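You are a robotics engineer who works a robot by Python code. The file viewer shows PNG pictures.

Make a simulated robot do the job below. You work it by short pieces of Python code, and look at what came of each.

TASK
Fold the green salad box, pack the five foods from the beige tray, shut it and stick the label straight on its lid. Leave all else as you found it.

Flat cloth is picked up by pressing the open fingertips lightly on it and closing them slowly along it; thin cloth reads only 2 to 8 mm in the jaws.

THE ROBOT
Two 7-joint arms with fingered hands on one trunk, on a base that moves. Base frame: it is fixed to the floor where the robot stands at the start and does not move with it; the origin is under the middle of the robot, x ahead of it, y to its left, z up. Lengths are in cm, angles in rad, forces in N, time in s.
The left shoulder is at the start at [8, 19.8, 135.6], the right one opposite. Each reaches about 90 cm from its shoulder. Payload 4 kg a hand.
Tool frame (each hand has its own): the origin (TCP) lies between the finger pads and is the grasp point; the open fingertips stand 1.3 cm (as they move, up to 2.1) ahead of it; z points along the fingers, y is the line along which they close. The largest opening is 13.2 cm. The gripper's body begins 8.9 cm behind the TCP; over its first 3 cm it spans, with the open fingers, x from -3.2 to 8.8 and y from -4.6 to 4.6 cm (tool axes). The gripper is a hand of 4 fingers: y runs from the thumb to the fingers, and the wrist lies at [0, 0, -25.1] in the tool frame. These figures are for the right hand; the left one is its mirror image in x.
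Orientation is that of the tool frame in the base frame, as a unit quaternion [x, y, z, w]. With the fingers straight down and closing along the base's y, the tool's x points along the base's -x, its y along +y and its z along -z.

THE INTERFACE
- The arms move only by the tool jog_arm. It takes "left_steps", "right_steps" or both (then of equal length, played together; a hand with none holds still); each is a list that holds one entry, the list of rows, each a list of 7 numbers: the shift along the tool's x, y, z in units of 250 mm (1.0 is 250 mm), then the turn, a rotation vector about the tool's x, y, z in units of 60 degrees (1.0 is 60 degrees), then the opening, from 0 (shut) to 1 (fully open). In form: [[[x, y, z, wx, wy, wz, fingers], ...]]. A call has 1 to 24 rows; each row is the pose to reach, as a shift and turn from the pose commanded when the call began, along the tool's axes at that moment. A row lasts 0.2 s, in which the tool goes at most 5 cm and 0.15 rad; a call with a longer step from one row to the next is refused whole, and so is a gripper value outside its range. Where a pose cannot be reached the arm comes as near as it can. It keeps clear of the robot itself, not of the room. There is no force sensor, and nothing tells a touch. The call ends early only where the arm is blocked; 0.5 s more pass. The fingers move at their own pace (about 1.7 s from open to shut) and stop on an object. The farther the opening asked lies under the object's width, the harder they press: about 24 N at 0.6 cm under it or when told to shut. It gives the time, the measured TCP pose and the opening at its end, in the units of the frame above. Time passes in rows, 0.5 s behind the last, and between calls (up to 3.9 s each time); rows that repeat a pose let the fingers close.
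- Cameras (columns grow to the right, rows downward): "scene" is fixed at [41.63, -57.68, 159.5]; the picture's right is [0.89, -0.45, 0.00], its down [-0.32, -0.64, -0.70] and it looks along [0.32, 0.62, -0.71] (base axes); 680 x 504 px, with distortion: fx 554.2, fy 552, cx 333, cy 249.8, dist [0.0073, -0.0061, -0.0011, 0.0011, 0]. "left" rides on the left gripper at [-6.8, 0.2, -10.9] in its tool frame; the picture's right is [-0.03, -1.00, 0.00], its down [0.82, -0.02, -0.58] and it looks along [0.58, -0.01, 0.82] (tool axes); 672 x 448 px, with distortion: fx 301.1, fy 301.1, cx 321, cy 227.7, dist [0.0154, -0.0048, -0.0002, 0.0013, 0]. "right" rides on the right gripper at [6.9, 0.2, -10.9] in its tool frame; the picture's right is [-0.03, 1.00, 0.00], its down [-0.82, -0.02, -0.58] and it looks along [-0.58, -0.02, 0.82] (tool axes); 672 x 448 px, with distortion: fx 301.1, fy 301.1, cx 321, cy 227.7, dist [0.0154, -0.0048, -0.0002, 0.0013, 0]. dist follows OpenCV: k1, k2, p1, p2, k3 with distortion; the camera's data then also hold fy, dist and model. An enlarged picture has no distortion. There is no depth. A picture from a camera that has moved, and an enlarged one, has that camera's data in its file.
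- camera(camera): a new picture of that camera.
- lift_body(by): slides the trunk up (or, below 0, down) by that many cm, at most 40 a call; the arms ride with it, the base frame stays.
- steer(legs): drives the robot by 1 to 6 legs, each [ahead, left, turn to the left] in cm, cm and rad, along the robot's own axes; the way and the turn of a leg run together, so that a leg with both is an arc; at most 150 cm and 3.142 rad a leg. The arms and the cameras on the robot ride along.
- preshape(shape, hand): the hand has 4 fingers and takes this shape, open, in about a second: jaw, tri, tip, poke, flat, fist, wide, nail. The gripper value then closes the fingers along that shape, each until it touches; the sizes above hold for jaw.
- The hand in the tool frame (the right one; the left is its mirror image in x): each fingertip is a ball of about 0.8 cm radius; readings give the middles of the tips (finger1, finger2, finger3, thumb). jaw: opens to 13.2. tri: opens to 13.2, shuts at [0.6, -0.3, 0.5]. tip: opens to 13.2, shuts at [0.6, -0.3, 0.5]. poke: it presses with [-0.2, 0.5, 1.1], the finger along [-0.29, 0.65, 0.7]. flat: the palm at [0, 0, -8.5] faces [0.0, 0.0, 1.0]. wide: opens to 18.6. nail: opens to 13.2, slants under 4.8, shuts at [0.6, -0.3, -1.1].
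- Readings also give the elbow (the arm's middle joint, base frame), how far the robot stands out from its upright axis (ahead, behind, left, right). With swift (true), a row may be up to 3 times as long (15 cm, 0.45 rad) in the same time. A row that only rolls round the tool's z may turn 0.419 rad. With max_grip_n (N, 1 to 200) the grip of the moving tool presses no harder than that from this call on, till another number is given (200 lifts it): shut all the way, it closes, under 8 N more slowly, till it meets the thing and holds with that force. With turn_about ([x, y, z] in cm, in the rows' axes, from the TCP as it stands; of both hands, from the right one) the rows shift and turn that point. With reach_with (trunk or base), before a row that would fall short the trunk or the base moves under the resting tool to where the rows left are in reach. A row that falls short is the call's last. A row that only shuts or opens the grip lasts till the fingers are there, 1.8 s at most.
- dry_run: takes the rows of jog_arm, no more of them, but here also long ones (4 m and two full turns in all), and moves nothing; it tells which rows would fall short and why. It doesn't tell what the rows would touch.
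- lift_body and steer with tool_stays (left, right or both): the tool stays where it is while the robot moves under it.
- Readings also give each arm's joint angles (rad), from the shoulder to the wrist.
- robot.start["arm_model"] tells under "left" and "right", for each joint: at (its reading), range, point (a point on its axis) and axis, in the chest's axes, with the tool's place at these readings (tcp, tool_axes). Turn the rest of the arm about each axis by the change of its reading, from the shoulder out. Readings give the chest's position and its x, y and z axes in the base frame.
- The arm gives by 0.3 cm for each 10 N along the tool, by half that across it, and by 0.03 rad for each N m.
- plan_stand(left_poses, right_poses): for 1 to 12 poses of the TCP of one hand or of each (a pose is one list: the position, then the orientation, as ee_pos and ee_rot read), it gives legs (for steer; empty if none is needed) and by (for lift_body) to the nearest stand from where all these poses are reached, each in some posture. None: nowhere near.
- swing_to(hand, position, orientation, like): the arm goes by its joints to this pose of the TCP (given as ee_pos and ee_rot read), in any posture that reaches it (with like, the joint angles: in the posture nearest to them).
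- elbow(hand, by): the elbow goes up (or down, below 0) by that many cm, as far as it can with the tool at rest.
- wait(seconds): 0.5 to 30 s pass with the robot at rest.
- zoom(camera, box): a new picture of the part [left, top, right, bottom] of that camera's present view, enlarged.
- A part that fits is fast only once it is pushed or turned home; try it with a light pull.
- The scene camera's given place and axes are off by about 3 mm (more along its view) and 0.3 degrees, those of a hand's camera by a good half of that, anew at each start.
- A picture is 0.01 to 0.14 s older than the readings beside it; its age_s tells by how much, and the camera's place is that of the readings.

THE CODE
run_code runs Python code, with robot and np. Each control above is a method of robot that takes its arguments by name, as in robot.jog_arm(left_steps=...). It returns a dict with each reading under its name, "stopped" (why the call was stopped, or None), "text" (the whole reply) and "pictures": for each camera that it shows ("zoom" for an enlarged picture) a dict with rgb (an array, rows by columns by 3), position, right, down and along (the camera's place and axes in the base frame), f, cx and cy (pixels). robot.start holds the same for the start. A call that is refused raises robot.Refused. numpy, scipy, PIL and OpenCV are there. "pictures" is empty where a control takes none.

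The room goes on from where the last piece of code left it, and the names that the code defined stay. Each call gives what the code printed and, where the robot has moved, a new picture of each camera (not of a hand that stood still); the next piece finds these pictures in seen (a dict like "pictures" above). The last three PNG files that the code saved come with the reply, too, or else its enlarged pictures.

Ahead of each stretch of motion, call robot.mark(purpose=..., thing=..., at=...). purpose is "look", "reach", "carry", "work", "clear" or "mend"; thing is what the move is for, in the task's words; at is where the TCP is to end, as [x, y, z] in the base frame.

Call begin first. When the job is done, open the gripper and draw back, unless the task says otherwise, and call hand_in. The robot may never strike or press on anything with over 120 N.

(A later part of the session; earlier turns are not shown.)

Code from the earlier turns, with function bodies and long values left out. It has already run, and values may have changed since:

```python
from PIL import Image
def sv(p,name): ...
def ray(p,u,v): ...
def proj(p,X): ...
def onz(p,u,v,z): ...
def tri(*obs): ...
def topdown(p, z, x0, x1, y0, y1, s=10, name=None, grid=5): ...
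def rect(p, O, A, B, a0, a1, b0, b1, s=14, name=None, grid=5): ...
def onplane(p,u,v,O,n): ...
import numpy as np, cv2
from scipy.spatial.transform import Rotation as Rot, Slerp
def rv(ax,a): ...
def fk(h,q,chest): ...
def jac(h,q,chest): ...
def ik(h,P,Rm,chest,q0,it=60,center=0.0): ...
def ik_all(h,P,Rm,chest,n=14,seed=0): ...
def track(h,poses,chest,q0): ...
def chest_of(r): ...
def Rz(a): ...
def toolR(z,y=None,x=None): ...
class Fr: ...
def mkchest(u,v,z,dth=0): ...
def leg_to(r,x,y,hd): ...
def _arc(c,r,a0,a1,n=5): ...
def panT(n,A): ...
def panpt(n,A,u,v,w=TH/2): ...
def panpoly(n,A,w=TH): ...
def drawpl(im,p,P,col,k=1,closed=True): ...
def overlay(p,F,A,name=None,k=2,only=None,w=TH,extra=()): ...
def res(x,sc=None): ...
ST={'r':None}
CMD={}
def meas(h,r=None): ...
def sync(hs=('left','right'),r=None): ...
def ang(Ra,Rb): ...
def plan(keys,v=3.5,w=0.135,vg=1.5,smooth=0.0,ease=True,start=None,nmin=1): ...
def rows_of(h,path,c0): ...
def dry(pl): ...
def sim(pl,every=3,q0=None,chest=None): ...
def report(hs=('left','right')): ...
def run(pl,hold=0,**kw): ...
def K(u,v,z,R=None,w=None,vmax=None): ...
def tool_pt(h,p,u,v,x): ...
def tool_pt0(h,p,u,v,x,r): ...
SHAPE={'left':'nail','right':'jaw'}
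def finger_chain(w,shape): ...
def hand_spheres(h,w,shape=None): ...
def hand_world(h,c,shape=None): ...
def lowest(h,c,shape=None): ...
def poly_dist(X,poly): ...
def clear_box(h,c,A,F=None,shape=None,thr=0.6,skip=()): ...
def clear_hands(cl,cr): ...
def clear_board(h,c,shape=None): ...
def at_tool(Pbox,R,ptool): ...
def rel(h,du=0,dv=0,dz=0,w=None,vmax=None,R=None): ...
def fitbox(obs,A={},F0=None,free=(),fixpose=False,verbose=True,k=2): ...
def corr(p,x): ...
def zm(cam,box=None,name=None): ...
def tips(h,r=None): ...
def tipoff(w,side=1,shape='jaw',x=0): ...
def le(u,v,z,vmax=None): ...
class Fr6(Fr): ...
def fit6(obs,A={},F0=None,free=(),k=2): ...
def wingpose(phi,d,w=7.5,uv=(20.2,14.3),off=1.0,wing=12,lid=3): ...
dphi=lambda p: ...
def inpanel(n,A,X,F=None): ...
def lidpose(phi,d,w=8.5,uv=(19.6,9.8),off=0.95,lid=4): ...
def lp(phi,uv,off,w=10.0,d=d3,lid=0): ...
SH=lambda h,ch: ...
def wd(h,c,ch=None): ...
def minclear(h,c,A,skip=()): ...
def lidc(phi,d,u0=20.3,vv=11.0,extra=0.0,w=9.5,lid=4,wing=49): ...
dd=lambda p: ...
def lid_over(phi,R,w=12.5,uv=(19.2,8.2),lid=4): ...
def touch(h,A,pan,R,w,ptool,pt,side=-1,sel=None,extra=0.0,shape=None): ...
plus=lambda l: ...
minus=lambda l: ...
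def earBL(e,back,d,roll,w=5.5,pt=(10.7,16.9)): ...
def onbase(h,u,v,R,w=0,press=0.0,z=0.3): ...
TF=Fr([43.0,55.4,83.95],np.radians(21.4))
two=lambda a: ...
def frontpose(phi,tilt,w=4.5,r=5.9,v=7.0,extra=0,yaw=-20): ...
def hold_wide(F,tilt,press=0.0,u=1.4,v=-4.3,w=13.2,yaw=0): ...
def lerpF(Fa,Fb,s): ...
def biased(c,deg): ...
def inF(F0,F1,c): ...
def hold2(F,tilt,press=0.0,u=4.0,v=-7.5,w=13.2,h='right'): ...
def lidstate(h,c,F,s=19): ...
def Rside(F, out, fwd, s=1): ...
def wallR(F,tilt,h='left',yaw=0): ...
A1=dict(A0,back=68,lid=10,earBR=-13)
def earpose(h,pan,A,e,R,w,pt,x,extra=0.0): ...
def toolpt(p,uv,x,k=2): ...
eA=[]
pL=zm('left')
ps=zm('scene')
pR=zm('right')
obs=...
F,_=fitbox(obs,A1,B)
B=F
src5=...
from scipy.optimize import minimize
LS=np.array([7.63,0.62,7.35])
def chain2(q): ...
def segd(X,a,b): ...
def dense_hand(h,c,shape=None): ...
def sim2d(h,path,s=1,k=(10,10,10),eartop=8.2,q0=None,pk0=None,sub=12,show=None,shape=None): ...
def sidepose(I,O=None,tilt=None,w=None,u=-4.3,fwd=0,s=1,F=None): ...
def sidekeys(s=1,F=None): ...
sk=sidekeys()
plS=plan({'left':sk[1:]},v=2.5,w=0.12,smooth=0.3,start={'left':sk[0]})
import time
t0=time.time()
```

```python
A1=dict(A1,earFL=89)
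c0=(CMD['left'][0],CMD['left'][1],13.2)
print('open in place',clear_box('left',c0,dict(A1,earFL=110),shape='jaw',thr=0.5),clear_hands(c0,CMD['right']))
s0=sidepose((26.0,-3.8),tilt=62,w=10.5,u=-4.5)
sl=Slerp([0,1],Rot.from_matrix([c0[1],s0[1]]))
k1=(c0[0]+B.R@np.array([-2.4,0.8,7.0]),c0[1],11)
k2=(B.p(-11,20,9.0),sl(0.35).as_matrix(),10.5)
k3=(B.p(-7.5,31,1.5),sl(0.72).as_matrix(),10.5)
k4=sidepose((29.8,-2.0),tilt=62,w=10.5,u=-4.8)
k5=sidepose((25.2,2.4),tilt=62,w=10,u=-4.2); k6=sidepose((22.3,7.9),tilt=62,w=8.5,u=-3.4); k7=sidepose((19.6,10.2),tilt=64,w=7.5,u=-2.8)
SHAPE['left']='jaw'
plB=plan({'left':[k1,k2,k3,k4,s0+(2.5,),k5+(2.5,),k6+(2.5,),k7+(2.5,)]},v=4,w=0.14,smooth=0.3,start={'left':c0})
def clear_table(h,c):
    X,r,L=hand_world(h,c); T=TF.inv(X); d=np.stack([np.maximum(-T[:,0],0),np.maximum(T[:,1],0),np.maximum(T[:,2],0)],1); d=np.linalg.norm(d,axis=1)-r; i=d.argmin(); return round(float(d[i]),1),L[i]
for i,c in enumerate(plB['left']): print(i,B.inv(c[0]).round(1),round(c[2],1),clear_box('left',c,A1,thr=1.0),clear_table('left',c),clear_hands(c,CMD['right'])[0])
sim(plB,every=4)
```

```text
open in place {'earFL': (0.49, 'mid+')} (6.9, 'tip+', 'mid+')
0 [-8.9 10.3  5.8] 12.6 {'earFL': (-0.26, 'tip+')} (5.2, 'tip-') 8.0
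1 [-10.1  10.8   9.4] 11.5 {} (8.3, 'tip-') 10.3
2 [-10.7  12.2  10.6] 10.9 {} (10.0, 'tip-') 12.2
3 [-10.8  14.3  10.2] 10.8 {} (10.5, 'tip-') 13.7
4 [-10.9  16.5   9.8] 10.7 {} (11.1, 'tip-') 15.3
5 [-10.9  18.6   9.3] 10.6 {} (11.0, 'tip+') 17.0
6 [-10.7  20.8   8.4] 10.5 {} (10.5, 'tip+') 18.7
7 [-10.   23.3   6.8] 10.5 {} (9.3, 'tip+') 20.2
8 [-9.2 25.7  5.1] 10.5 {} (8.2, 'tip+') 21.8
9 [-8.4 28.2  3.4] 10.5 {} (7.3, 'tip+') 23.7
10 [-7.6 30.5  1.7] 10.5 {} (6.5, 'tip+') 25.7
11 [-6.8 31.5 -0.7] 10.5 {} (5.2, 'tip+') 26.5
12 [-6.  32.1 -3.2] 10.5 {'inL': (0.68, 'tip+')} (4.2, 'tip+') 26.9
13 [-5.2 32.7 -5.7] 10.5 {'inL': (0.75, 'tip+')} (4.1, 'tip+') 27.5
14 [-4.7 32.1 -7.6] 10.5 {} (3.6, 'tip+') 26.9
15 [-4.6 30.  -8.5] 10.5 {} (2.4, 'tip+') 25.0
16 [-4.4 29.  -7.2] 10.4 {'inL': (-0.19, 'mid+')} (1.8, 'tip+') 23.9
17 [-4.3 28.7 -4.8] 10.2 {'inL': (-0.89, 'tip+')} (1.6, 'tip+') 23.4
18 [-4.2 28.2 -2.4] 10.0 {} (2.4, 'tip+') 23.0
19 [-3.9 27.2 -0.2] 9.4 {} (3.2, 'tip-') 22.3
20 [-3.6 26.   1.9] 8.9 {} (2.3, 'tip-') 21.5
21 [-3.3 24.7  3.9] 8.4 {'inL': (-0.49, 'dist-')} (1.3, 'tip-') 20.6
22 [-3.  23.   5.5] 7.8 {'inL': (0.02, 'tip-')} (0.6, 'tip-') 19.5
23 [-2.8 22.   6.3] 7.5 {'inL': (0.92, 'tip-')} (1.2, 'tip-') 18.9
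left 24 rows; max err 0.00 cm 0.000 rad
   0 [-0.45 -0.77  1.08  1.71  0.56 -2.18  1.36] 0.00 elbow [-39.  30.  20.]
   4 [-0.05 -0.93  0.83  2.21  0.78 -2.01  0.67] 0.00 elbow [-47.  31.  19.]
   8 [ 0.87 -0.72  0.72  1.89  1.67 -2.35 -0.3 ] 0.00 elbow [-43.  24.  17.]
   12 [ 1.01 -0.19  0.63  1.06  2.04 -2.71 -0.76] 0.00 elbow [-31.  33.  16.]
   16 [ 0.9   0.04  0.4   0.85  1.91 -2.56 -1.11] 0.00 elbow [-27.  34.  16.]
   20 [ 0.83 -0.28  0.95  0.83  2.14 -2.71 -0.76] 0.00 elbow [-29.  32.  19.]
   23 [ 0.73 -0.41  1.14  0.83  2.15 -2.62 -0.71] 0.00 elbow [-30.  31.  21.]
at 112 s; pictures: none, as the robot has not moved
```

```python
k3=(B.p(-7.5,31.8,1.8),sl(0.72).as_matrix(),10.5)
k4=sidepose((30.4,-2.2),tilt=62,w=10.5,u=-4.8)
k5=sidepose((25.2,2.4),tilt=62,w=9.5,u=-4.2); k6=sidepose((22.3,7.9),tilt=62,w=7.3,u=-3.4); k7=sidepose((19.6,10.2),tilt=64,w=6.6,u=-2.8)
robot.mark(purpose='clear',thing='left front ear of the green salad box',at=k1[0].tolist())
r=robot.preshape(shape='jaw',hand='left'); ST['r']=r; CMD['left']=(CMD['left'][0],CMD['left'][1],13.2); report(('left',))
plB1=plan({'left':[k1,k2,k3,k4,s0+(2.5,)],'right':[None,None,None,rel('right',dz=-0.5),None]},v=4,w=0.14,smooth=0.3)
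for i,c in enumerate(plB1['left']): 
    cb=clear_box('left',c,A1,thr=1.0)
    if cb: print(i,cb,clear_table('left',c))
robot.mark(purpose='reach',thing='left side flap of the green salad box',at=s0[0].tolist())
run(plB1)
pL=zm('left'); pR=zm('right'); overlay(pL,B,A1,'l.png'); overlay(pR,B,A1,'r.png')
```

```text
left box [-8.04 10.03  3.77] meas-cmd [ 0.2  -0.1  -0.16] rot [-0.16 -0.23  0.08] w 12.57 q [-0.44 -0.73  1.02  1.68  0.51 -2.1   1.32]
t 112.7 chest [27.2, -1.23, 130.5] stopped None
0 {'earFL': (-0.26, 'tip+')} (5.2, 'tip-')
["left hand out of reach, approached as far as the arm can: row 6 (row 6: the arm would meet the robot's body; short by 1.2 cm and 0.07 rad)", "left joints allow a turn about the tool's z of: [3.665, -2.618]", "right joints allow a turn about the tool's z of: [2.269, -4.014]"]
left box [-10.67  17.36   9.45] meas-cmd [ -6.17 -11.92  18.36] rot [25.44 24.31 61.83] w 10.32 q [ 0.07 -0.96  0.83  2.21  0.84 -1.96  0.5 ]
right box [ 3.63 -6.61  1.77] meas-cmd [0.14 0.01 1.19] rot [-0.18 -0.84  0.3 ] w 13.15 q [-0.33  0.43  0.66  0.61  2.29  2.33  0.82]
t 114.5 chest [27.07, -1.21, 130.13] stopped None
at 114 s; pictures: scene, left, l.png, r.png
```

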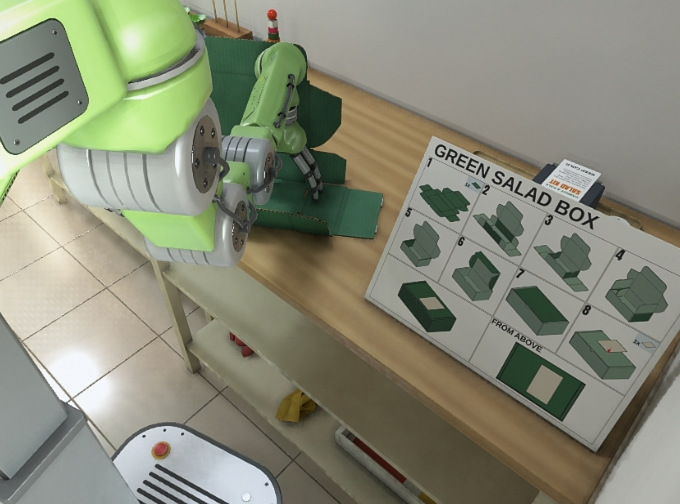

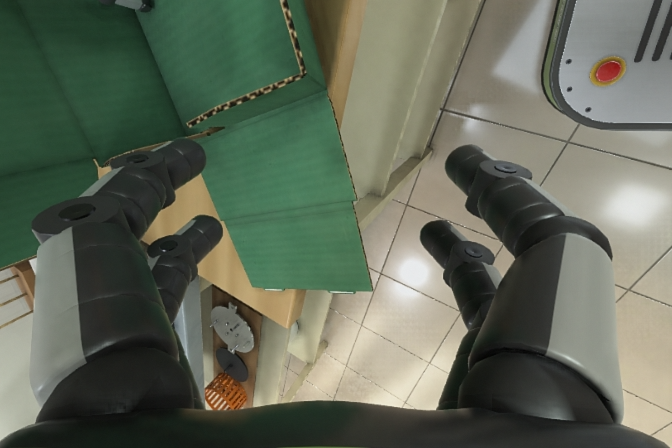

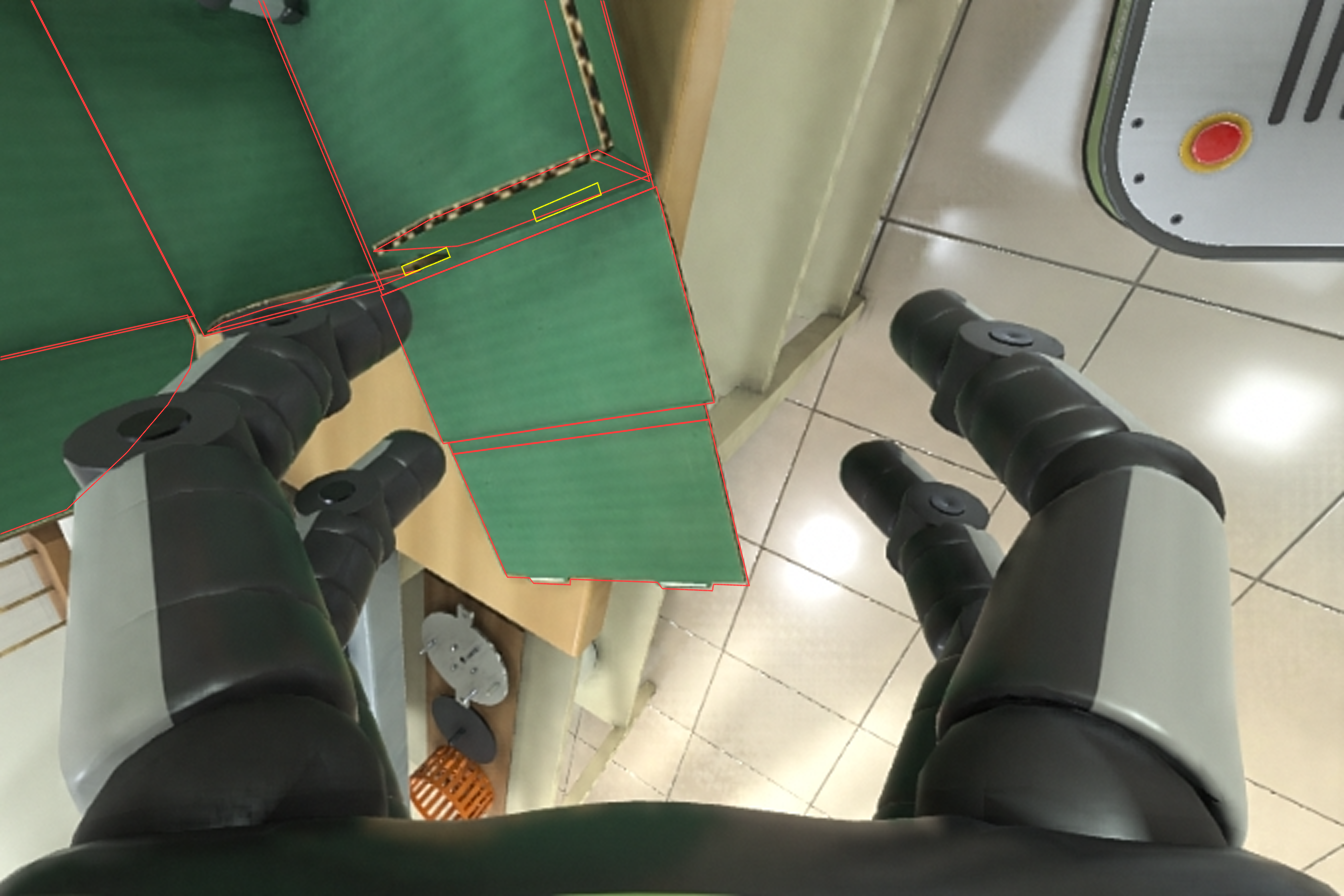

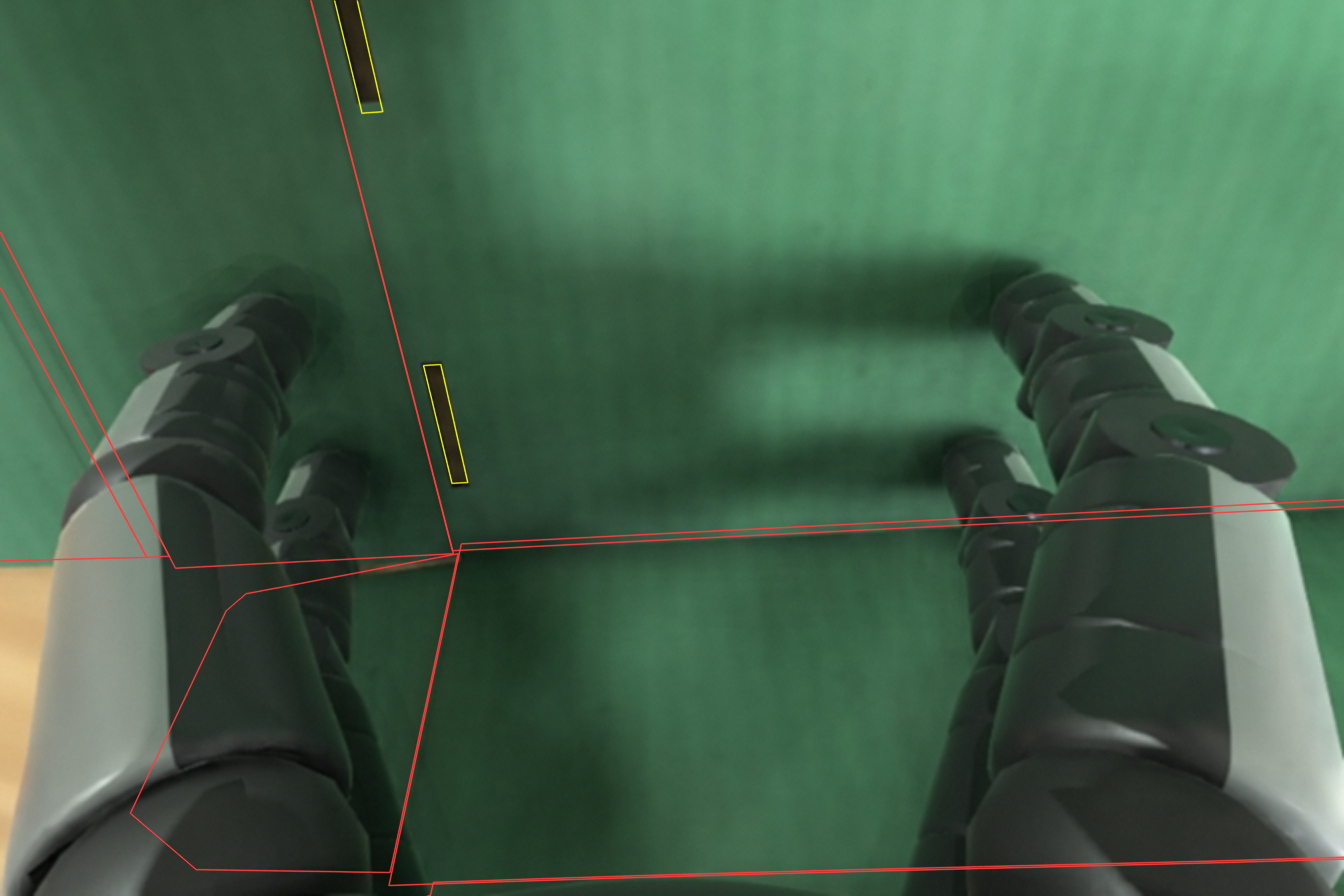

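```python
CMD['right']=plB1['right'][5]; sync(('left',)); CMD['left']=(CMD['left'][0],CMD['left'][1],plB1['left'][5][2])
A1['front']=69
src6='''
def run(pl,hold=0,check=True,**kw):
    pl={h:list(p)+[p[-1]]*hold for h,p in pl.items()}
    n=len(next(iter(pl.values()))); nc=int(np.ceil(n/24)); cuts=[int(round(x)) for x in np.linspace(0,n,nc+1)]
    if check:
        t=dry(pl)
        if 'short by' in t or 'out of reach' in t: print('NOT RUN:',t); return None
    for a,b in zip(cuts[:-1],cuts[1:]):
        r=robot.jog_arm(**{h+'_steps':[rows_of(h,pl[h][a:b],CMD[h])] for h in pl},**kw); ST['r']=r
        for h in pl: CMD[h]=pl[h][b-1]
        if r['stopped'] or 'out of reach' in r['text']:
            print('STOPPED in chunk',a,b,r['text'][:600]); break
    extra=[l for l in r['text'].split('\\n') if not any(l.startswith(k) for k in ('clock','left_','right_','trunk travel','robot x','stands out','chest ','left joints allow','right joints allow'))]
    if extra: print(extra)
    report(); return r
'''
exec(src6)
c0=CMD['left']; sl=Slerp([0,1],Rot.from_matrix([c0[1],s0[1]]))
k2=(B.p(-6.5,23.5,8.0),sl(0.25).as_matrix(),10.5)
k3=(B.p(-5.5,31.8,1.8),sl(0.65).as_matrix(),10.5)
plB1=plan({'left':[k2,k3,k4,s0+(2.5,),k5+(2.5,),k6+(2.5,),k7+(2.5,)],'right':[None,rel('right',dz=-0.5),None,None,None,None,None]},v=4,w=0.14,smooth=0.3)
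for i,c in enumerate(plB1['left']): print(i,B.inv(c[0]).round(1),round(c[2],1),clear_box('left',c,A1,thr=1.0),clear_table('left',c))
sim(plB1,every=4); print(dry(plB1))
```

```text
0 [-9.7 18.7  9.1] 10.6 {} (10.7, 'tip-')
1 [-7.9 21.5  8.5] 10.5 {} (9.7, 'tip-')
2 [-6.5 24.1  7.5] 10.5 {} (8.9, 'tip-')
3 [-6.1 26.5  5.8] 10.5 {} (8.4, 'tip+')
4 [-5.9 28.8  4. ] 10.5 {} (7.2, 'tip+')
5 [-5.6 31.1  2.2] 10.5 {} (6.3, 'tip+')
6 [-5.3 32.2 -0.3] 10.5 {} (4.8, 'tip+')
7 [-5.1 32.8 -3.2] 10.5 {} (3.8, 'tip+')
8 [-4.9 33.4 -6.1] 10.5 {} (4.2, 'tip+')
9 [-4.7 32.2 -7.8] 10.5 {} (3.7, 'tip+')
10 [-4.5 30.  -8.6] 10.5 {} (2.4, 'tip+')
11 [-4.4 29.  -7.1] 10.2 {'inL': (-0.23, 'mid+')} (1.8, 'tip+')
12 [-4.3 28.6 -4.6] 9.9 {'inL': (-0.92, 'tip+')} (1.6, 'tip+')
13 [-4.2 28.1 -2.2] 9.5 {} (2.4, 'tip+')
14 [-3.9 27.   0. ] 8.7 {} (3.0, 'tip-')
15 [-3.6 25.9  2.2] 8.0 {} (2.1, 'tip-')
16 [-3.4 24.6  4.3] 7.3 {'inL': (-0.94, 'tip-')} (1.2, 'tip-')
17 [-3.  22.8  5.9] 6.8 {'inL': (0.85, 'tip-')} (1.2, 'tip-')
18 [-2.8 21.8  6.7] 6.6 {} (2.0, 'tip-')
left 19 rows; max err 0.00 cm 0.000 rad
   0 [ 0.23 -0.92  0.8   2.19  0.98 -1.98  0.32] 0.00 elbow [-48.  28.  19.]
   4 [ 0.93 -0.56  0.81  1.58  1.83 -2.47 -0.37] 0.00 elbow [-38.  27.  17.]
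   8 [ 1.    0.05  0.48  0.79  1.98 -2.69 -1.01] 0.00 elbow [-27.  36.  17.]
   12 [ 0.89 -0.07  0.61  0.83  2.   -2.64 -0.99] 0.00 elbow [-28.  34.  17.]
   16 [ 0.79 -0.37  1.12  0.79  2.14 -2.68 -0.73] 0.00 elbow [-30.  32.  21.]
   18 [ 0.73 -0.44  1.21  0.8   2.14 -2.61 -0.72] 0.00 elbow [-30.  31.  21.]
right 19 rows; max err 0.00 cm 0.000 rad
   0 [-0.33  0.46  0.62  0.59  2.31  2.31  0.83] 0.00 elbow [-23.  -9.  26.]
   4 [-0.33  0.46  0.61  0.59  2.32  2.3   0.84] 0.00 elbow [-23.  -9.  26.]
   8 [-0.33  0.46  0.6   0.59  2.32  2.29  0.85] 0.00 elbow [-23.  -9.  26.]
   12 [-0.33  0.46  0.6   0.6   2.32  2.29  0.84] 0.00 elbow [-23.  -9.  26.]
   16 [-0.33  0.46  0.6   0.6   2.32  2.29  0.84] 0.00 elbow [-23.  -9.  26.]
   18 [-0.33  0.46  0.6   0.6   2.32  2.29  0.84] 0.00 elbow [-23.  -9.  26.]
left hand would fall short: row 1, 2 (row 1: the arm would meet the robot's body; short by 1.7 cm and 0.07 rad; another posture of the arm reaches the last pose; with reach_with the robot looks for a place from which the rows are in reach)
left fingertips at the last pose, as now bent (base frame): [[48.6, 38.8, 95.3], [50.8, 41.7, 95.4], [47.0, 44.7, 85.5], [44.7, 41.9, 85.2]]
right fingertips at the last pose, as now bent (base frame): [[66.4, 32.8, 84.4], [68.7, 35.5, 83.9], [80.0, 25.9, 83.8], [77.7, 23.2, 84.4]]
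at 114 s; pictures: scene
```

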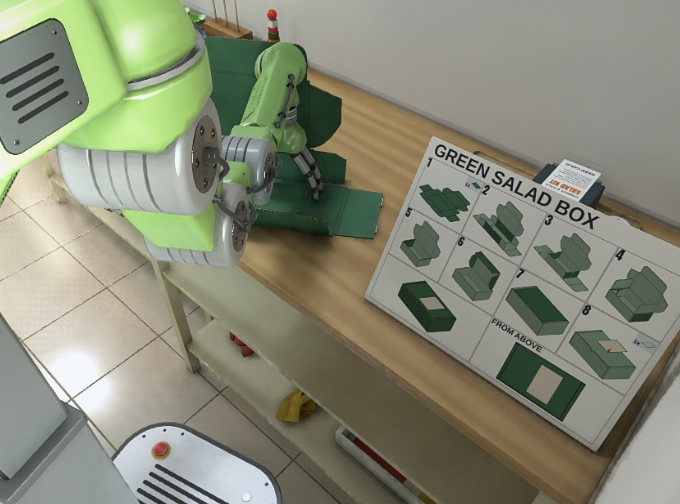

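```python
def tiltR(R,deg): return B.R@rv([0,1,0],np.radians(deg))@B.R.T@R
print(B.R.T@c0[1][:,2], B.R.T@tiltR(c0[1],10)[:,2])
for dt,uu,vv in ((10,-7,18.5),(14,-6,19),(16,-5,20)):
    Ra=tiltR(Slerp([0,1],Rot.from_matrix([c0[1],s0[1]]))(0.03).as_matrix(),dt); sl=Slerp([0,1],Rot.from_matrix([Ra,s0[1]]))
    k1=(B.p(uu,vv,9.0),Ra,10.5)
    k2=(B.p(-4.0,25,7.5),sl(0.25).as_matrix(),10.5)
    k3=(B.p(-4.5,31.8,1.8),sl(0.65).as_matrix(),10.5)
    plB1=plan({'left':[k1,k2,k3,k4,s0+(2.5,),k5+(2.5,),k6+(2.5,),k7+(2.5,)],'right':[None,None,rel('right',dz=-0.5),None,None,None,None,None]},v=4,w=0.14,smooth=0.3)
    t=dry(plB1); print(dt,len(plB1['left']),t.split('\n')[0])
    if 'short' not in t: break
for i,c in enumerate(plB1['left']): print(i,B.inv(c[0]).round(1),round(c[2],1),clear_box('left',c,A1,thr=1.0),clear_table('left',c))
```

```text
[ 0.4  -0.29 -0.87] [ 0.25 -0.29 -0.92]
10 21 every row is in reach
0 [-9.2 17.8  9.3] 10.5 {} (10.4, 'tip+')
1 [-6.7 19.3  8.8] 10.5 {} (9.3, 'tip-')
2 [-5.4 22.   8.2] 10.5 {} (8.6, 'tip-')
3 [-4.2 24.7  7.5] 10.5 {} (8.0, 'tip-')
4 [-4.1 26.7  6.1] 10.5 {} (7.8, 'tip-')
5 [-4.3 28.5  4.6] 10.5 {} (6.9, 'tip+')
6 [-4.4 30.3  3. ] 10.5 {} (6.0, 'tip+')
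7 [-4.5 31.8  1.2] 10.5 {} (5.0, 'tip+')
8 [-4.6 32.5 -1.5] 10.5 {} (3.7, 'tip+')
9 [-4.7 33.  -4.2] 10.5 {'inL': (0.53, 'tip+')} (3.5, 'tip+')
10 [-4.8 33.4 -6.9] 10.5 {} (4.3, 'tip+')
11 [-4.7 31.7 -8. ] 10.5 {} (3.4, 'tip+')
12 [-4.5 29.6 -8.5] 10.5 {} (2.2, 'tip+')
13 [-4.4 28.9 -6.6] 10.2 {'inL': (-0.48, 'mid+')} (1.8, 'tip+')
14 [-4.3 28.6 -4.2] 9.8 {'inL': (-0.54, 'tip+')} (1.6, 'tip+')
15 [-4.1 28.  -1.9] 9.4 {} (2.6, 'tip+')
16 [-3.9 26.9  0.2] 8.7 {} (2.9, 'tip-')
17 [-3.6 25.8  2.4] 7.9 {} (2.1, 'tip-')
18 [-3.3 24.5  4.4] 7.2 {'inL': (-0.87, 'tip-')} (1.1, 'tip-')
19 [-3.  22.8  6. ] 6.8 {'inL': (0.88, 'tip-')} (1.3, 'tip-')
20 [-2.8 21.8  6.7] 6.6 {} (2.0, 'tip-')
at 114 s; pictures: scene
```

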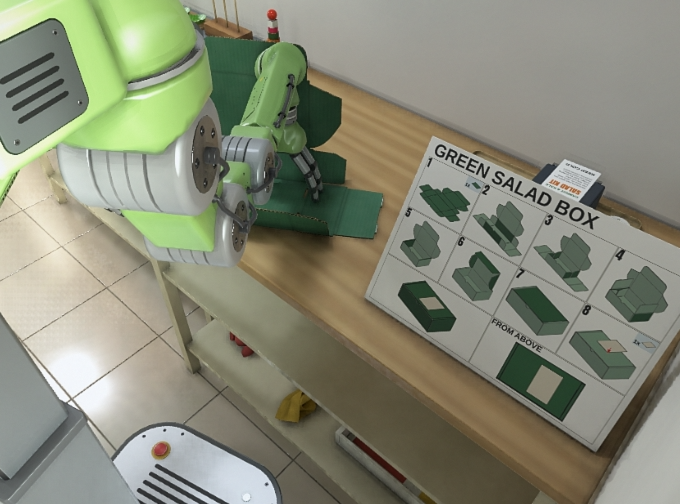

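```python
k3=(B.p(-4.5,32.9,1.8),sl(0.68).as_matrix(),10.5); k4=sidepose((30.6,-2.3),tilt=62,w=10.5,u=-4.8)
plB1=plan({'left':[k1,k2,k3,k4,s0+(2.5,),k5+(2.5,),k6+(2.5,),k7+(2.5,)],'right':[None,None,rel('right',dz=-0.5),None,None,None,None,None]},v=4,w=0.14,smooth=0.3)
print([(i,clear_box('left',c,A1,thr=1.0)) for i,c in enumerate(plB1['left'][:13]) if clear_box('left',c,A1,thr=1.0)])
robot.mark(purpose='work',thing='left side wall of the green salad box',at=k7[0].tolist())
run(plB1)
A2=dict(A1,sideL=40,topL=19,inL=17)
pL=zm('left'); pR=zm('right'); overlay(pL,B,A2,'l.png')
```

```text
[]
STOPPED in chunk 0 21 clock: 115.7
left_ee_pos: [46.19, 33.5, 93.46]
left_ee_rot: [0.489, 0.835, 0.18, 0.176]
left_gripper_width: 10.3
left_shape: jaw
left_fingertips: [[-1.87, 6.08, 0.49], [1.83, 6.06, 0.5], [1.75, -6.1, 0.66], [-1.81, -6.11, 0.55]]
left_joint angles: [0.075, -0.958, 0.852, 2.196, 0.86, -1.976, 0.51]
left_elbow: [12.79, 11.4, 103.16]
right_ee_pos: [73.81, 29.79, 85.74]
right_ee_rot: [-0.418, 0.906, -0.032, -0.062]
right_gripper_width: 13.12
right_shape: jaw
right_fingertips: [[1.87, 7.42, 0.51], [-1.77, 7.59, 0.46], [-1.8, -7.2, 0.63], [1.74, -7.37, 0.53]]
right_joint angles: [-0.335, 0.431, 0.66,
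["stopped in row 2 (left hand): the arm was blocked (arm near the robot's body); the commanded pose is now the measured one"]
left box [-10.33  17.39   9.51] meas-cmd [-7.53 -4.46  2.78] rot [27.64 26.06 61.35] w 10.3 q [ 0.07 -0.96  0.85  2.2   0.86 -1.98  0.51]
right box [ 3.82 -6.62  1.79] meas-cmd [ 0.33 -0.01  1.21] rot [-0.39 -0.99  0.16] w 13.12 q [-0.34  0.43  0.66  0.61  2.29  2.33  0.81]
t 115.7 chest [27.3, -1.06, 130.22] stopped stopped in row 2 (left hand): the arm was blocked (arm near the robot's body); the commanded pose is now the measured one
at 116 s; pictures: scene, l.png
```

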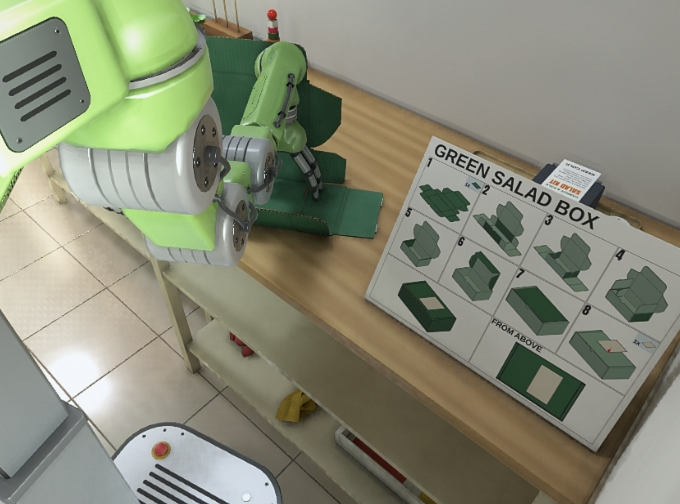

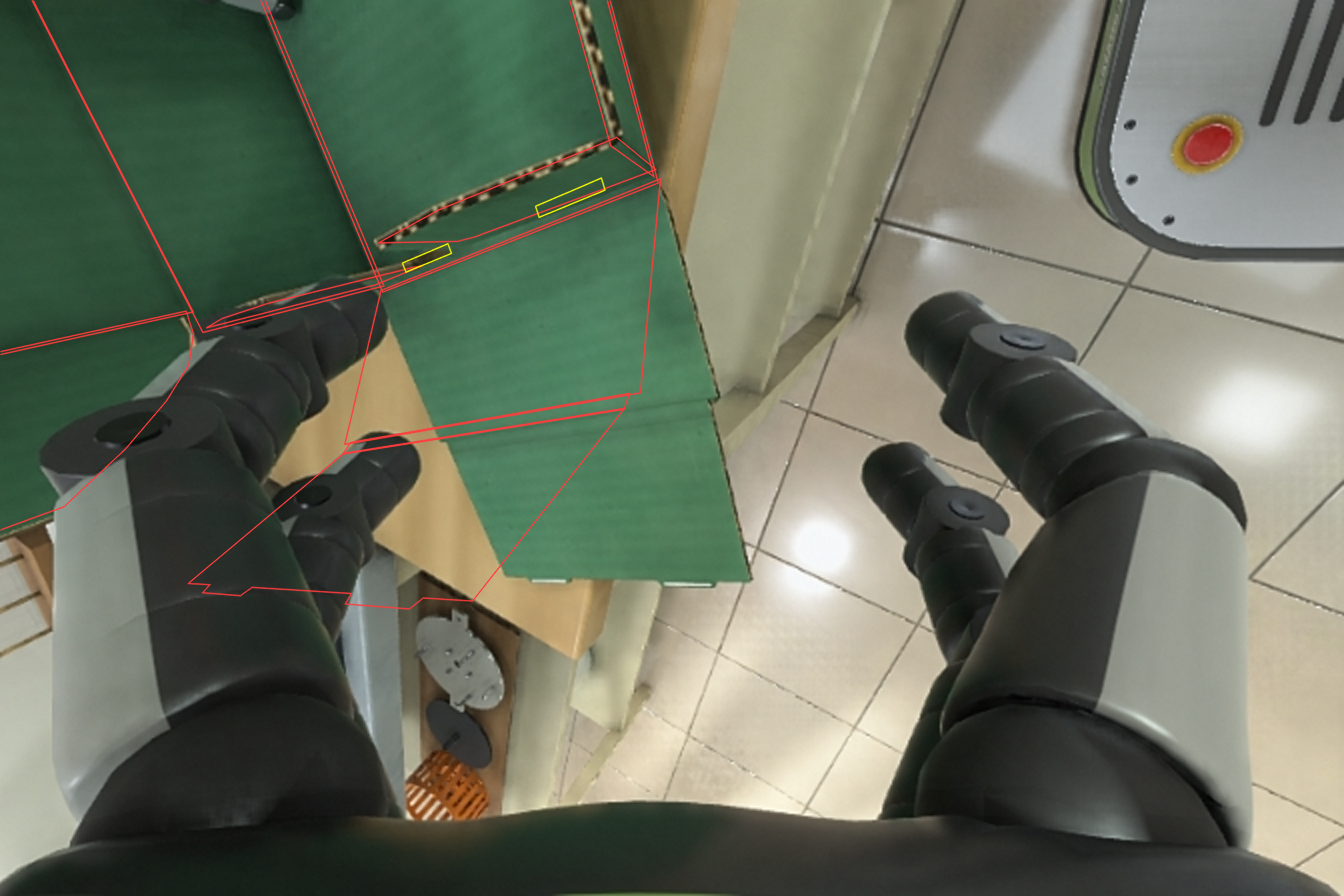

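```python
z7=lambda w:[[[0,0,0,0,0,0,w]]]
print(robot.dry_run(left_steps=z7(0.79),right_steps=z7(1.0))['text'])
print(tips('left'),tips('right'))
```

```text
every row is in reach
left fingertips at the last pose, as now bent (base frame): [[51.7, 34.3, 96.1], [50.1, 37.5, 95.7], [41.0, 32.0, 89.8], [42.6, 28.8, 90.3]]
right fingertips at the last pose, as now bent (base frame): [[66.7, 32.9, 85.6], [68.9, 35.7, 85.1], [80.1, 26.1, 85.0], [77.9, 23.3, 85.6]]
[[51.86 34.69 96.13]
 [50.15 37.94 95.67]
 [41.1  32.34 89.79]
 [42.68 29.19 90.3 ]] [[66.92 33.14 85.45]
 [69.13 36.   84.99]
 [80.39 26.41 84.91]
 [78.25 23.64 85.5 ]]
at 116 s; pictures: scene
```

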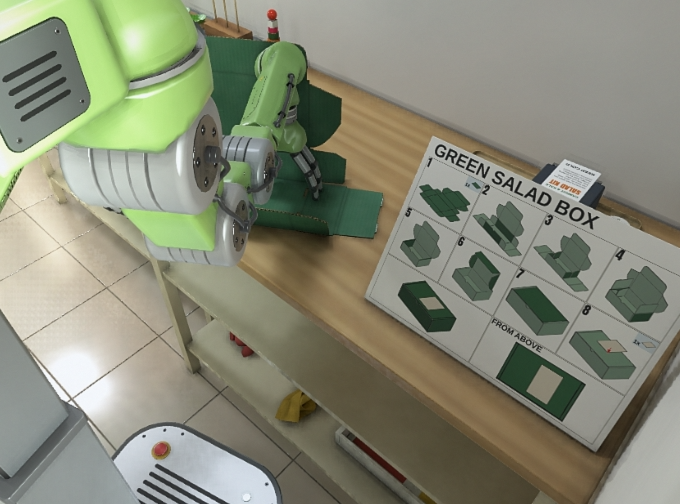

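```python
sync(); CMD['right']=(CMD['right'][0],CMD['right'][1],13.2); CMD['left']=(CMD['left'][0],CMD['left'][1],10.5)
c0=CMD['left']
Ra=tiltR(c0[1],12); sl=Slerp([0,1],Rot.from_matrix([Ra,s0[1]]))
k0=(c0[0]+B.R@np.array([3.0,-0.8,0.3]),tiltR(c0[1],4),10.5)
k1=(B.p(-4.5,18,9.8),Ra,10.5)
k2=(B.p(-3.0,25,7.8),sl(0.25).as_matrix(),10.5)
k3=(B.p(-4.5,32.9,1.8),sl(0.68).as_matrix(),10.5)
plB1=plan({'left':[k0,k1,k2,k3,k4,s0+(2.5,),k5+(2.5,),k6+(2.5,),k7+(2.5,)],'right':[None,None,rel('right',dz=-1.15),None,None,None,None,None,None]},v=4,w=0.14,smooth=0.3)
print(len(plB1['left']),[(i,clear_box('left',c,A1,thr=1.2),clear_table('left',c)) for i,c in enumerate(plB1['left'][:14]) if clear_box('left',c,A1,thr=1.2)])
tr=track('left',[(p[0],p[1]) for p in plB1['left']],chest_of(ST['r']),ST['r']['left_joint angles'])
cp_,cR_=chest_of(ST['r'])
print('now',((fk('left',ST['r']['left_joint angles'],(cp_,cR_))[2][2:4]-cp_)@cR_).round(1).tolist())
for t in tr[:9]: print(t[0].round(2),((fk('left',t[0],(cp_,cR_))[2][2:4]-cp_)@cR_).round(1).tolist())
print(dry(plB1).split('\n')[0])
```

```text
22 [(10, {'inL': (0.99, 'tip+')}, (3.7, 'tip+')), (13, {'inL': (1.2, 'mid+')}, (2.2, 'tip+'))]
now [[-5.8, 18.6, -9.6], [-4.0, 18.8, -26.7]]
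[ 0.09 -0.88  0.94  2.07  0.94 -2.1   0.59] [[-5.1, 18.5, -10.6], [-0.6, 18.9, -27.2]]
[ 0.16 -0.77  1.12  1.79  1.14 -2.33  0.72] [[-3.7, 17.9, -12.0], [5.2, 19.3, -26.6]]
[ 0.3  -0.72  1.13  1.71  1.26 -2.38  0.58] [[-2.8, 16.4, -12.6], [6.7, 19.3, -26.6]]
[ 0.47 -0.68  1.07  1.68  1.39 -2.38  0.34] [[-1.6, 14.8, -13.0], [7.0, 19.2, -27.2]]
[ 0.62 -0.64  1.03  1.61  1.53 -2.41  0.13] [[-0.2, 13.9, -13.5], [7.8, 19.6, -27.6]]
[ 0.74 -0.59  1.    1.53  1.65 -2.45 -0.06] [[0.9, 13.3, -13.9], [8.3, 20.0, -27.9]]
[ 0.84 -0.54  0.97  1.42  1.77 -2.51 -0.22] [[2.2, 13.3, -14.4], [9.1, 21.0, -28.1]]
[ 0.92 -0.46  0.96  1.26  1.89 -2.6  -0.35] [[3.3, 13.7, -15.0], [10.1, 22.6, -28.0]]
[ 0.98 -0.37  0.94  1.09  1.98 -2.69 -0.49] [[4.5, 14.6, -15.6], [11.2, 24.7, -27.8]]
every row is in reach
at 116 s; pictures: scene
```

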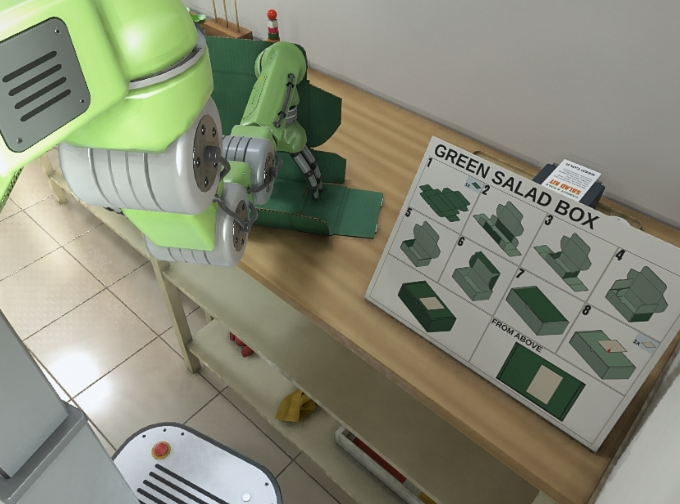

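```python
print([round(wd('left',c),1) for c in [CMD['left']]+plB1['left']])
print([round(wd('left',c),1) for c in sidekeys()])
k00=(c0[0]+B.R@np.array([1.5,0.0,-0.2]),tiltR(c0[1],4),10.5)
k0=(c0[0]+B.R@np.array([4.0,0.2,0.0]),tiltR(c0[1],10),10.5)
Ra=tiltR(c0[1],15); sl=Slerp([0,1],Rot.from_matrix([Ra,s0[1]]))
k1=(B.p(-4.0,19,9.3),Ra,10.5); k2=(B.p(-2.8,25,7.6),sl(0.25).as_matrix(),10.5); k3=(B.p(-4.3,32.9,1.8),sl(0.68).as_matrix(),10.5)
plB1=plan({'left':[k00+(1.5,),k0+(2.5,),k1,k2,k3,k4,s0+(2.5,),k5+(2.5,),k6+(2.5,),k7+(2.5,)],'right':[None,None,None,rel('right',dz=-1.15),None,None,None,None,None,None]},v=4,w=0.14,smooth=0.3)
print(len(plB1['left']),[round(wd('left',c),1) for c in plB1['left']])
print([(i,clear_box('left',c,A1,thr=1.2),clear_table('left',c)) for i,c in enumerate(plB1['left'][:15]) if clear_box('left',c,A1,thr=1.2)])
```

```text
[np.float64(22.2), np.float64(24.0), np.float64(28.3), np.float64(30.3), np.float64(31.8), np.float64(34.0), np.float64(36.5), np.float64(39.5), np.float64(43.0), np.float64(46.7), np.float64(50.8), np.float64(55.0), np.float64(59.0), np.float64(59.2), np.float64(58.7), np.float64(57.2), np.float64(55.4), np.float64(53.6), np.float64(51.9), np.float64(50.2), np.float64(48.6), np.float64(47.6), np.float64(47.1)]
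[np.float64(57.7), np.float64(52.7), np.float64(47.8), np.float64(44.4), np.float64(43.4), np.float64(42.7), np.float64(40.1), np.float64(39.1), np.float64(39.5), np.float64(39.7), np.float64(39.0)]
23 [np.float64(23.2), np.float64(25.8), np.float64(30.1), np.float64(31.8), np.float64(33.0), np.float64(34.9), np.float64(37.2), np.float64(40.0), np.float64(43.2), np.float64(46.8), np.float64(50.7), np.float64(54.8), np.float64(58.8), np.float64(59.2), np.float64(58.8), np.float64(57.2), np.float64(55.4), np.float64(53.6), np.float64(51.9), np.float64(50.2), np.float64(48.6), np.float64(47.6), np.float64(47.1)]
[(11, {'inL': (0.96, 'tip+')}, (3.6, 'tip+'))]
at 116 s; pictures: none, as the robot has not moved
```

```python
robot.mark(purpose='work',thing='left side wall of the green salad box',at=k7[0].tolist())
run(plB1)
pL=zm('left'); pR=zm('right'); overlay(pL,B,A2,'l.png')
```

```text
STOPPED in chunk 0 23 clock: 117.2
left_ee_pos: [46.92, 34.48, 93.21]
left_ee_rot: [0.488, 0.843, 0.149, 0.172]
left_gripper_width: 10.3
left_shape: jaw
left_fingertips: [[-1.87, 6.08, 0.49], [1.83, 6.06, 0.5], [1.75, -6.1, 0.66], [-1.81, -6.11, 0.55]]
left_joint angles: [0.099, -0.908, 0.956, 2.068, 0.962, -2.121, 0.597]
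left_elbow: [15.25, 13.49, 102.71]
right_ee_pos: [73.75, 29.75, 85.88]
right_ee_rot: [-0.419, 0.905, -0.031, -0.062]
right_gripper_width: 13.13
right_shape: jaw
right_fingertips: [[1.87, 7.42, 0.51], [-1.85, 7.36, 0.5], [-1.81, -7.37, 0.6], [1.74, -7.37, 0.53]]
right_joint angles: [-0.337, 0.426, 
["stopped in row 3 (left hand): the arm was blocked (arm near the robot's body); the commanded pose is now the measured one"]
left box [-9.11 17.42  9.26] meas-cmd [-6.31 -4.43  2.53] rot [29.65 29.34 60.58] w 10.3 q [ 0.1  -0.91  0.96  2.07  0.96 -2.12  0.6 ]
right box [ 3.75 -6.6   1.93] meas-cmd [-0.07  0.02  1.29] rot [ 0.11 -0.05  0.14] w 13.13 q [-0.34  0.43  0.67  0.61  2.28  2.34  0.81]
t 117.2 chest [27.16, -1.18, 129.88] stopped stopped in row 3 (left hand): the arm was blocked (arm near the robot's body); the commanded pose is now the measured one
at 117 s; pictures: scene, left, l.png
```

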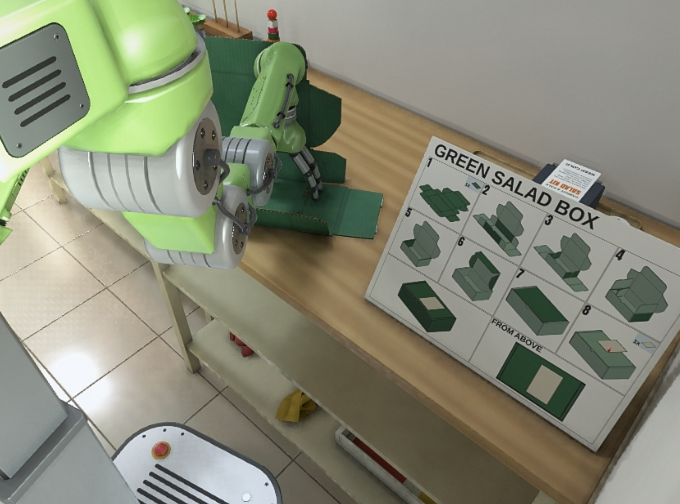

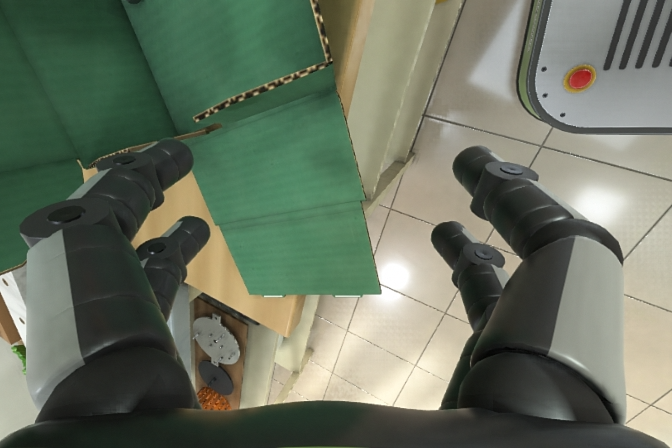

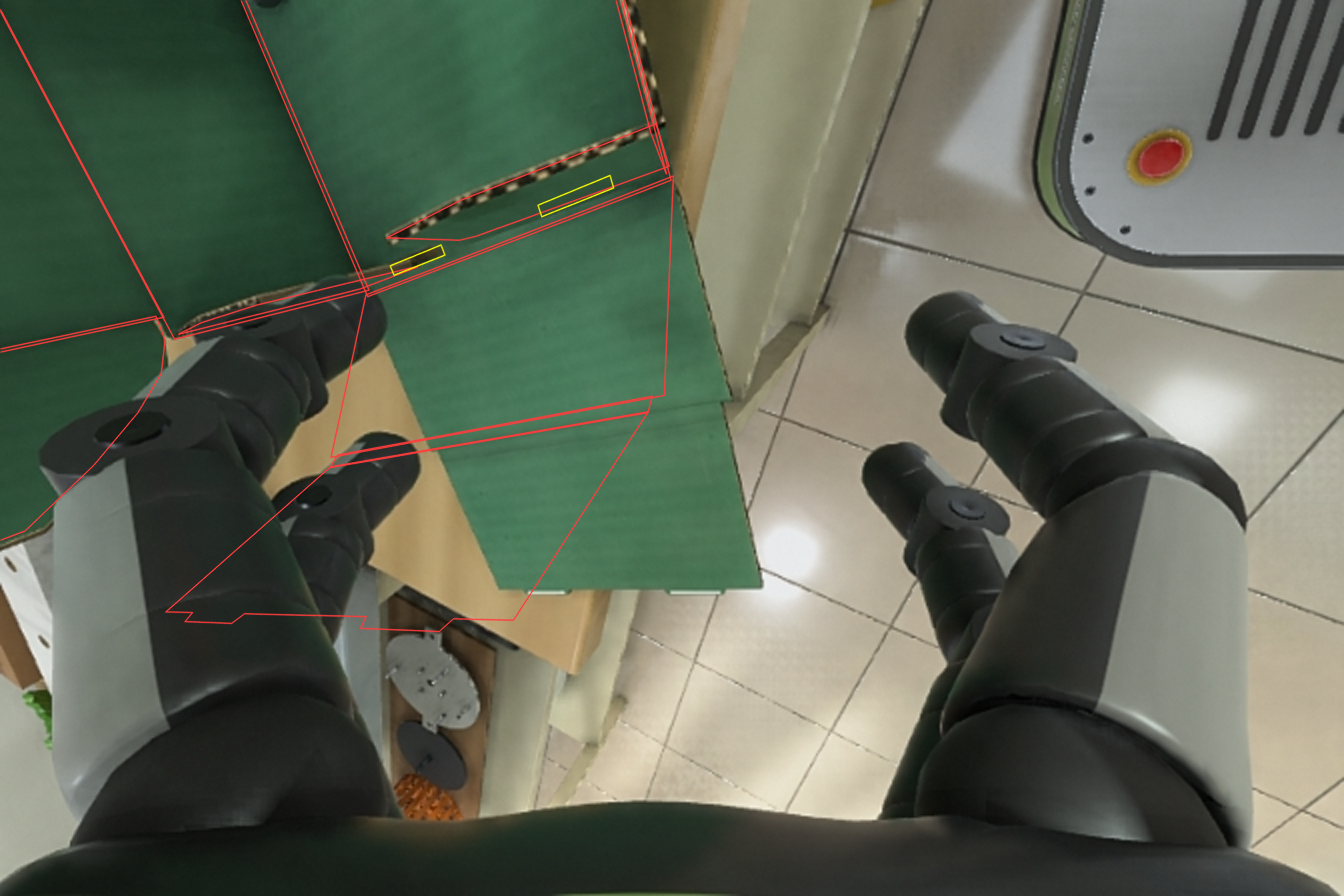

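```python
sync(); CMD['right']=(CMD['right'][0],CMD['right'][1],13.2); CMD['left']=(CMD['left'][0],CMD['left'][1],10.5)
print(ST['r']['text'][-900:])
ch=chest_of(ST['r']); c0=CMD['left']; q0=np.array(ST['r']['left_joint angles']); sh=SH('left',ch)
Wr=c0[0]-25.1*c0[1][:,2]; e=Wr-sh; e[2]=0; e/=np.linalg.norm(e)
for fw in (0,3,6,10):
    res=[]
    for dj in (0.05,0.1,0.2,0.3,0.45,0.7):
        Rr=Rz(dj); c=(sh+Rr@(c0[0]+e*fw-sh),Rr@c0[1],10.5); cm=(c0[0]+e*fw,c0[1],10.5)
        t=dry({'left':[cm,c]}).split('\n')[0]; res.append('ok' if 'every row' in t else 'X')
    print(fw,res,ik('left',cm[0],cm[1],ch,q0)[0].round(2))
zm('scene',[0,100,260,400],'z.png')
```

```text
.956, 2.068, 0.962, -2.121, 0.597]
left_elbow: [15.25, 13.49, 102.71]
right_ee_pos: [73.75, 29.75, 85.88]
right_ee_rot: [-0.419, 0.905, -0.031, -0.062]
right_gripper_width: 13.13
right_shape: jaw
right_fingertips: [[1.87, 7.42, 0.51], [-1.85, 7.36, 0.5], [-1.81, -7.37, 0.6], [1.74, -7.37, 0.53]]
right_joint angles: [-0.337, 0.426, 0.67, 0.611, 2.283, 2.342, 0.808]
right_elbow: [58.41, 6.85, 110.11]
left joints allow a turn about the tool's z of: [3.84, -2.443]
right joints allow a turn about the tool's z of: [2.269, -4.014]
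trunk travel left (down, up): [-70.8, 13.2]
robot x, y, heading: [27.27, -1.24, 0.634]
stands out: [65.2, 27.5, 28.0, 28.4]
chest position: [27.16, -1.18, 129.88]
chest axes: [[0.8052, 0.593, -0.0002], [-0.593, 0.8052, -0.0003], [0.0, 0.0004, 1.0]]
stopped in row 3 (left hand): the arm was blocked (arm near the robot's body); the commanded pose is now the measured one
0 ['ok', 'ok', 'ok', 'ok', 'ok', 'ok'] [ 0.11 -0.9   0.96  2.06  0.97 -2.13  0.59]
3 ['ok', 'ok', 'ok', 'ok', 'ok', 'ok'] [ 0.11 -0.81  1.    1.94  0.99 -2.15  0.61]
6 ['ok', 'ok', 'ok', 'ok', 'ok', 'ok'] [ 0.11 -0.71  1.02  1.83  0.99 -2.16  0.62]
10 ['ok', 'ok', 'ok', 'ok', 'ok', 'ok'] [ 0.11 -0.57  1.03  1.68  0.99 -2.16  0.62]
at 117 s; pictures: scene, z.png
```

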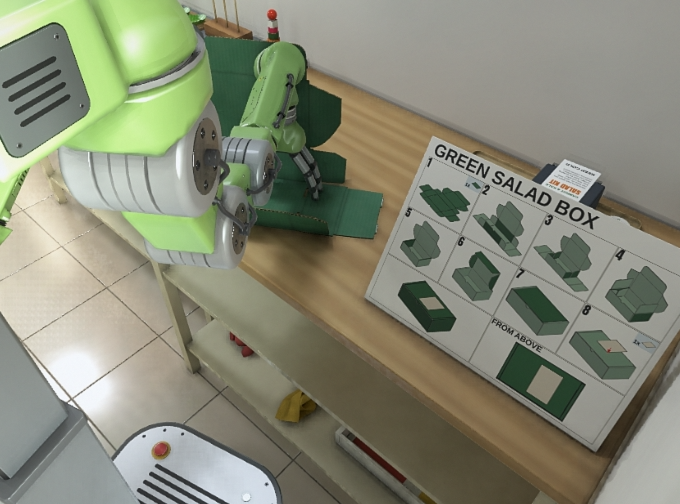

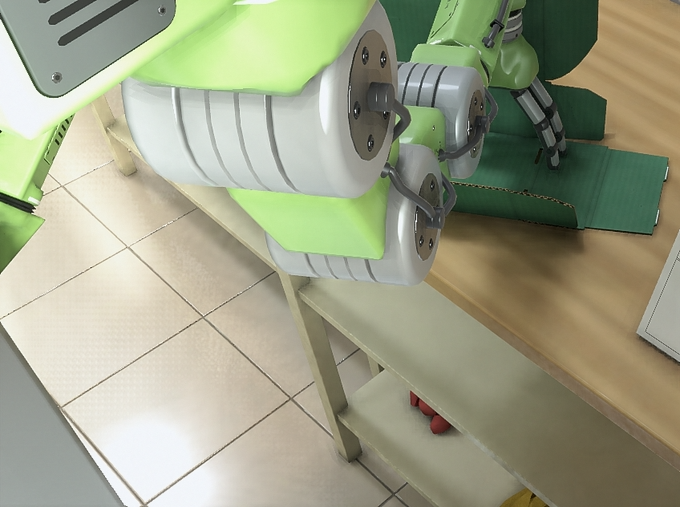

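```python
k0=(c0[0]+B.R@np.array([5.0,1.2,-0.3]),tiltR(c0[1],4),10.5)
Ra=tiltR(c0[1],10); sl=Slerp([0,1],Rot.from_matrix([Ra,s0[1]]))
k1=(B.p(-3.0,22,8.4),sl(0.08).as_matrix(),10.5); k2=(B.p(-3.0,26.5,6.8),sl(0.28).as_matrix(),10.5); k3=(B.p(-4.3,32.9,1.8),sl(0.68).as_matrix(),10.5)
plB0=plan({'left':[k0+(1.1,),k1+(1.3,)],'right':[None,rel('right',dz=-1.25)]},v=4,w=0.07,smooth=0.3)
print(len(plB0['left']),[round(wd('left',c),1) for c in plB0['left']],[clear_box('left',c,A1,thr=1.2) for c in plB0['left']])
robot.mark(purpose='reach',thing='left side wall of the green salad box',at=s0[0].tolist())
run(plB0)
```

```text
9 [np.float64(24.5), np.float64(25.5), np.float64(26.5), np.float64(27.6), np.float64(28.7), np.float64(29.7), np.float64(30.6), np.float64(31.7), np.float64(32.3)] [{}, {}, {}, {}, {}, {}, {}, {}, {}]
STOPPED in chunk 0 9 clock: 119.0
left_ee_pos: [48.11, 36.34, 92.82]
left_ee_rot: [0.49, 0.845, 0.133, 0.168]
left_gripper_width: 10.3
left_shape: jaw
left_fingertips: [[-1.87, 6.08, 0.49], [1.83, 6.06, 0.5], [1.75, -6.1, 0.66], [-1.81, -6.11, 0.55]]
left_joint angles: [0.14, -0.831, 1.019, 1.944, 1.038, -2.208, 0.623]
left_elbow: [17.76, 15.35, 102.7]
right_ee_pos: [73.79, 29.86, 85.74]
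right_ee_rot: [-0.419, 0.905, -0.03, -0.064]
right_gripper_width: 13.1
right_shape: jaw
right_fingertips: [[1.87, 7.42, 0.51], [-1.85, 7.36, 0.5], [-1.79, -7.39, 0.56], [1.74, -7.37, 0.53]]
right_joint angles: [-0.337, 0.429, 0.67
['stopped in row 5 (right hand): the arm was blocked; the commanded pose is now the measured one']
left box [-6.91 17.63  8.87] meas-cmd [-3.91 -4.37  0.47] rot [ 2.56 -5.18  4.54] w 10.3 q [ 0.14 -0.83  1.02  1.94  1.04 -2.21  0.62]
right box [ 3.86 -6.56  1.79] meas-cmd [0.11 0.04 1.11] rot [ 0.21  0.15 -0.01] w 13.1 q [-0.34  0.43  0.68  0.61  2.28  2.35  0.8 ]
t 119.0 chest [27.2, -1.2, 129.73] stopped stopped in row 5 (right hand): the arm was blocked; the commanded pose is now the measured one
at 119 s; pictures: scene, left
```

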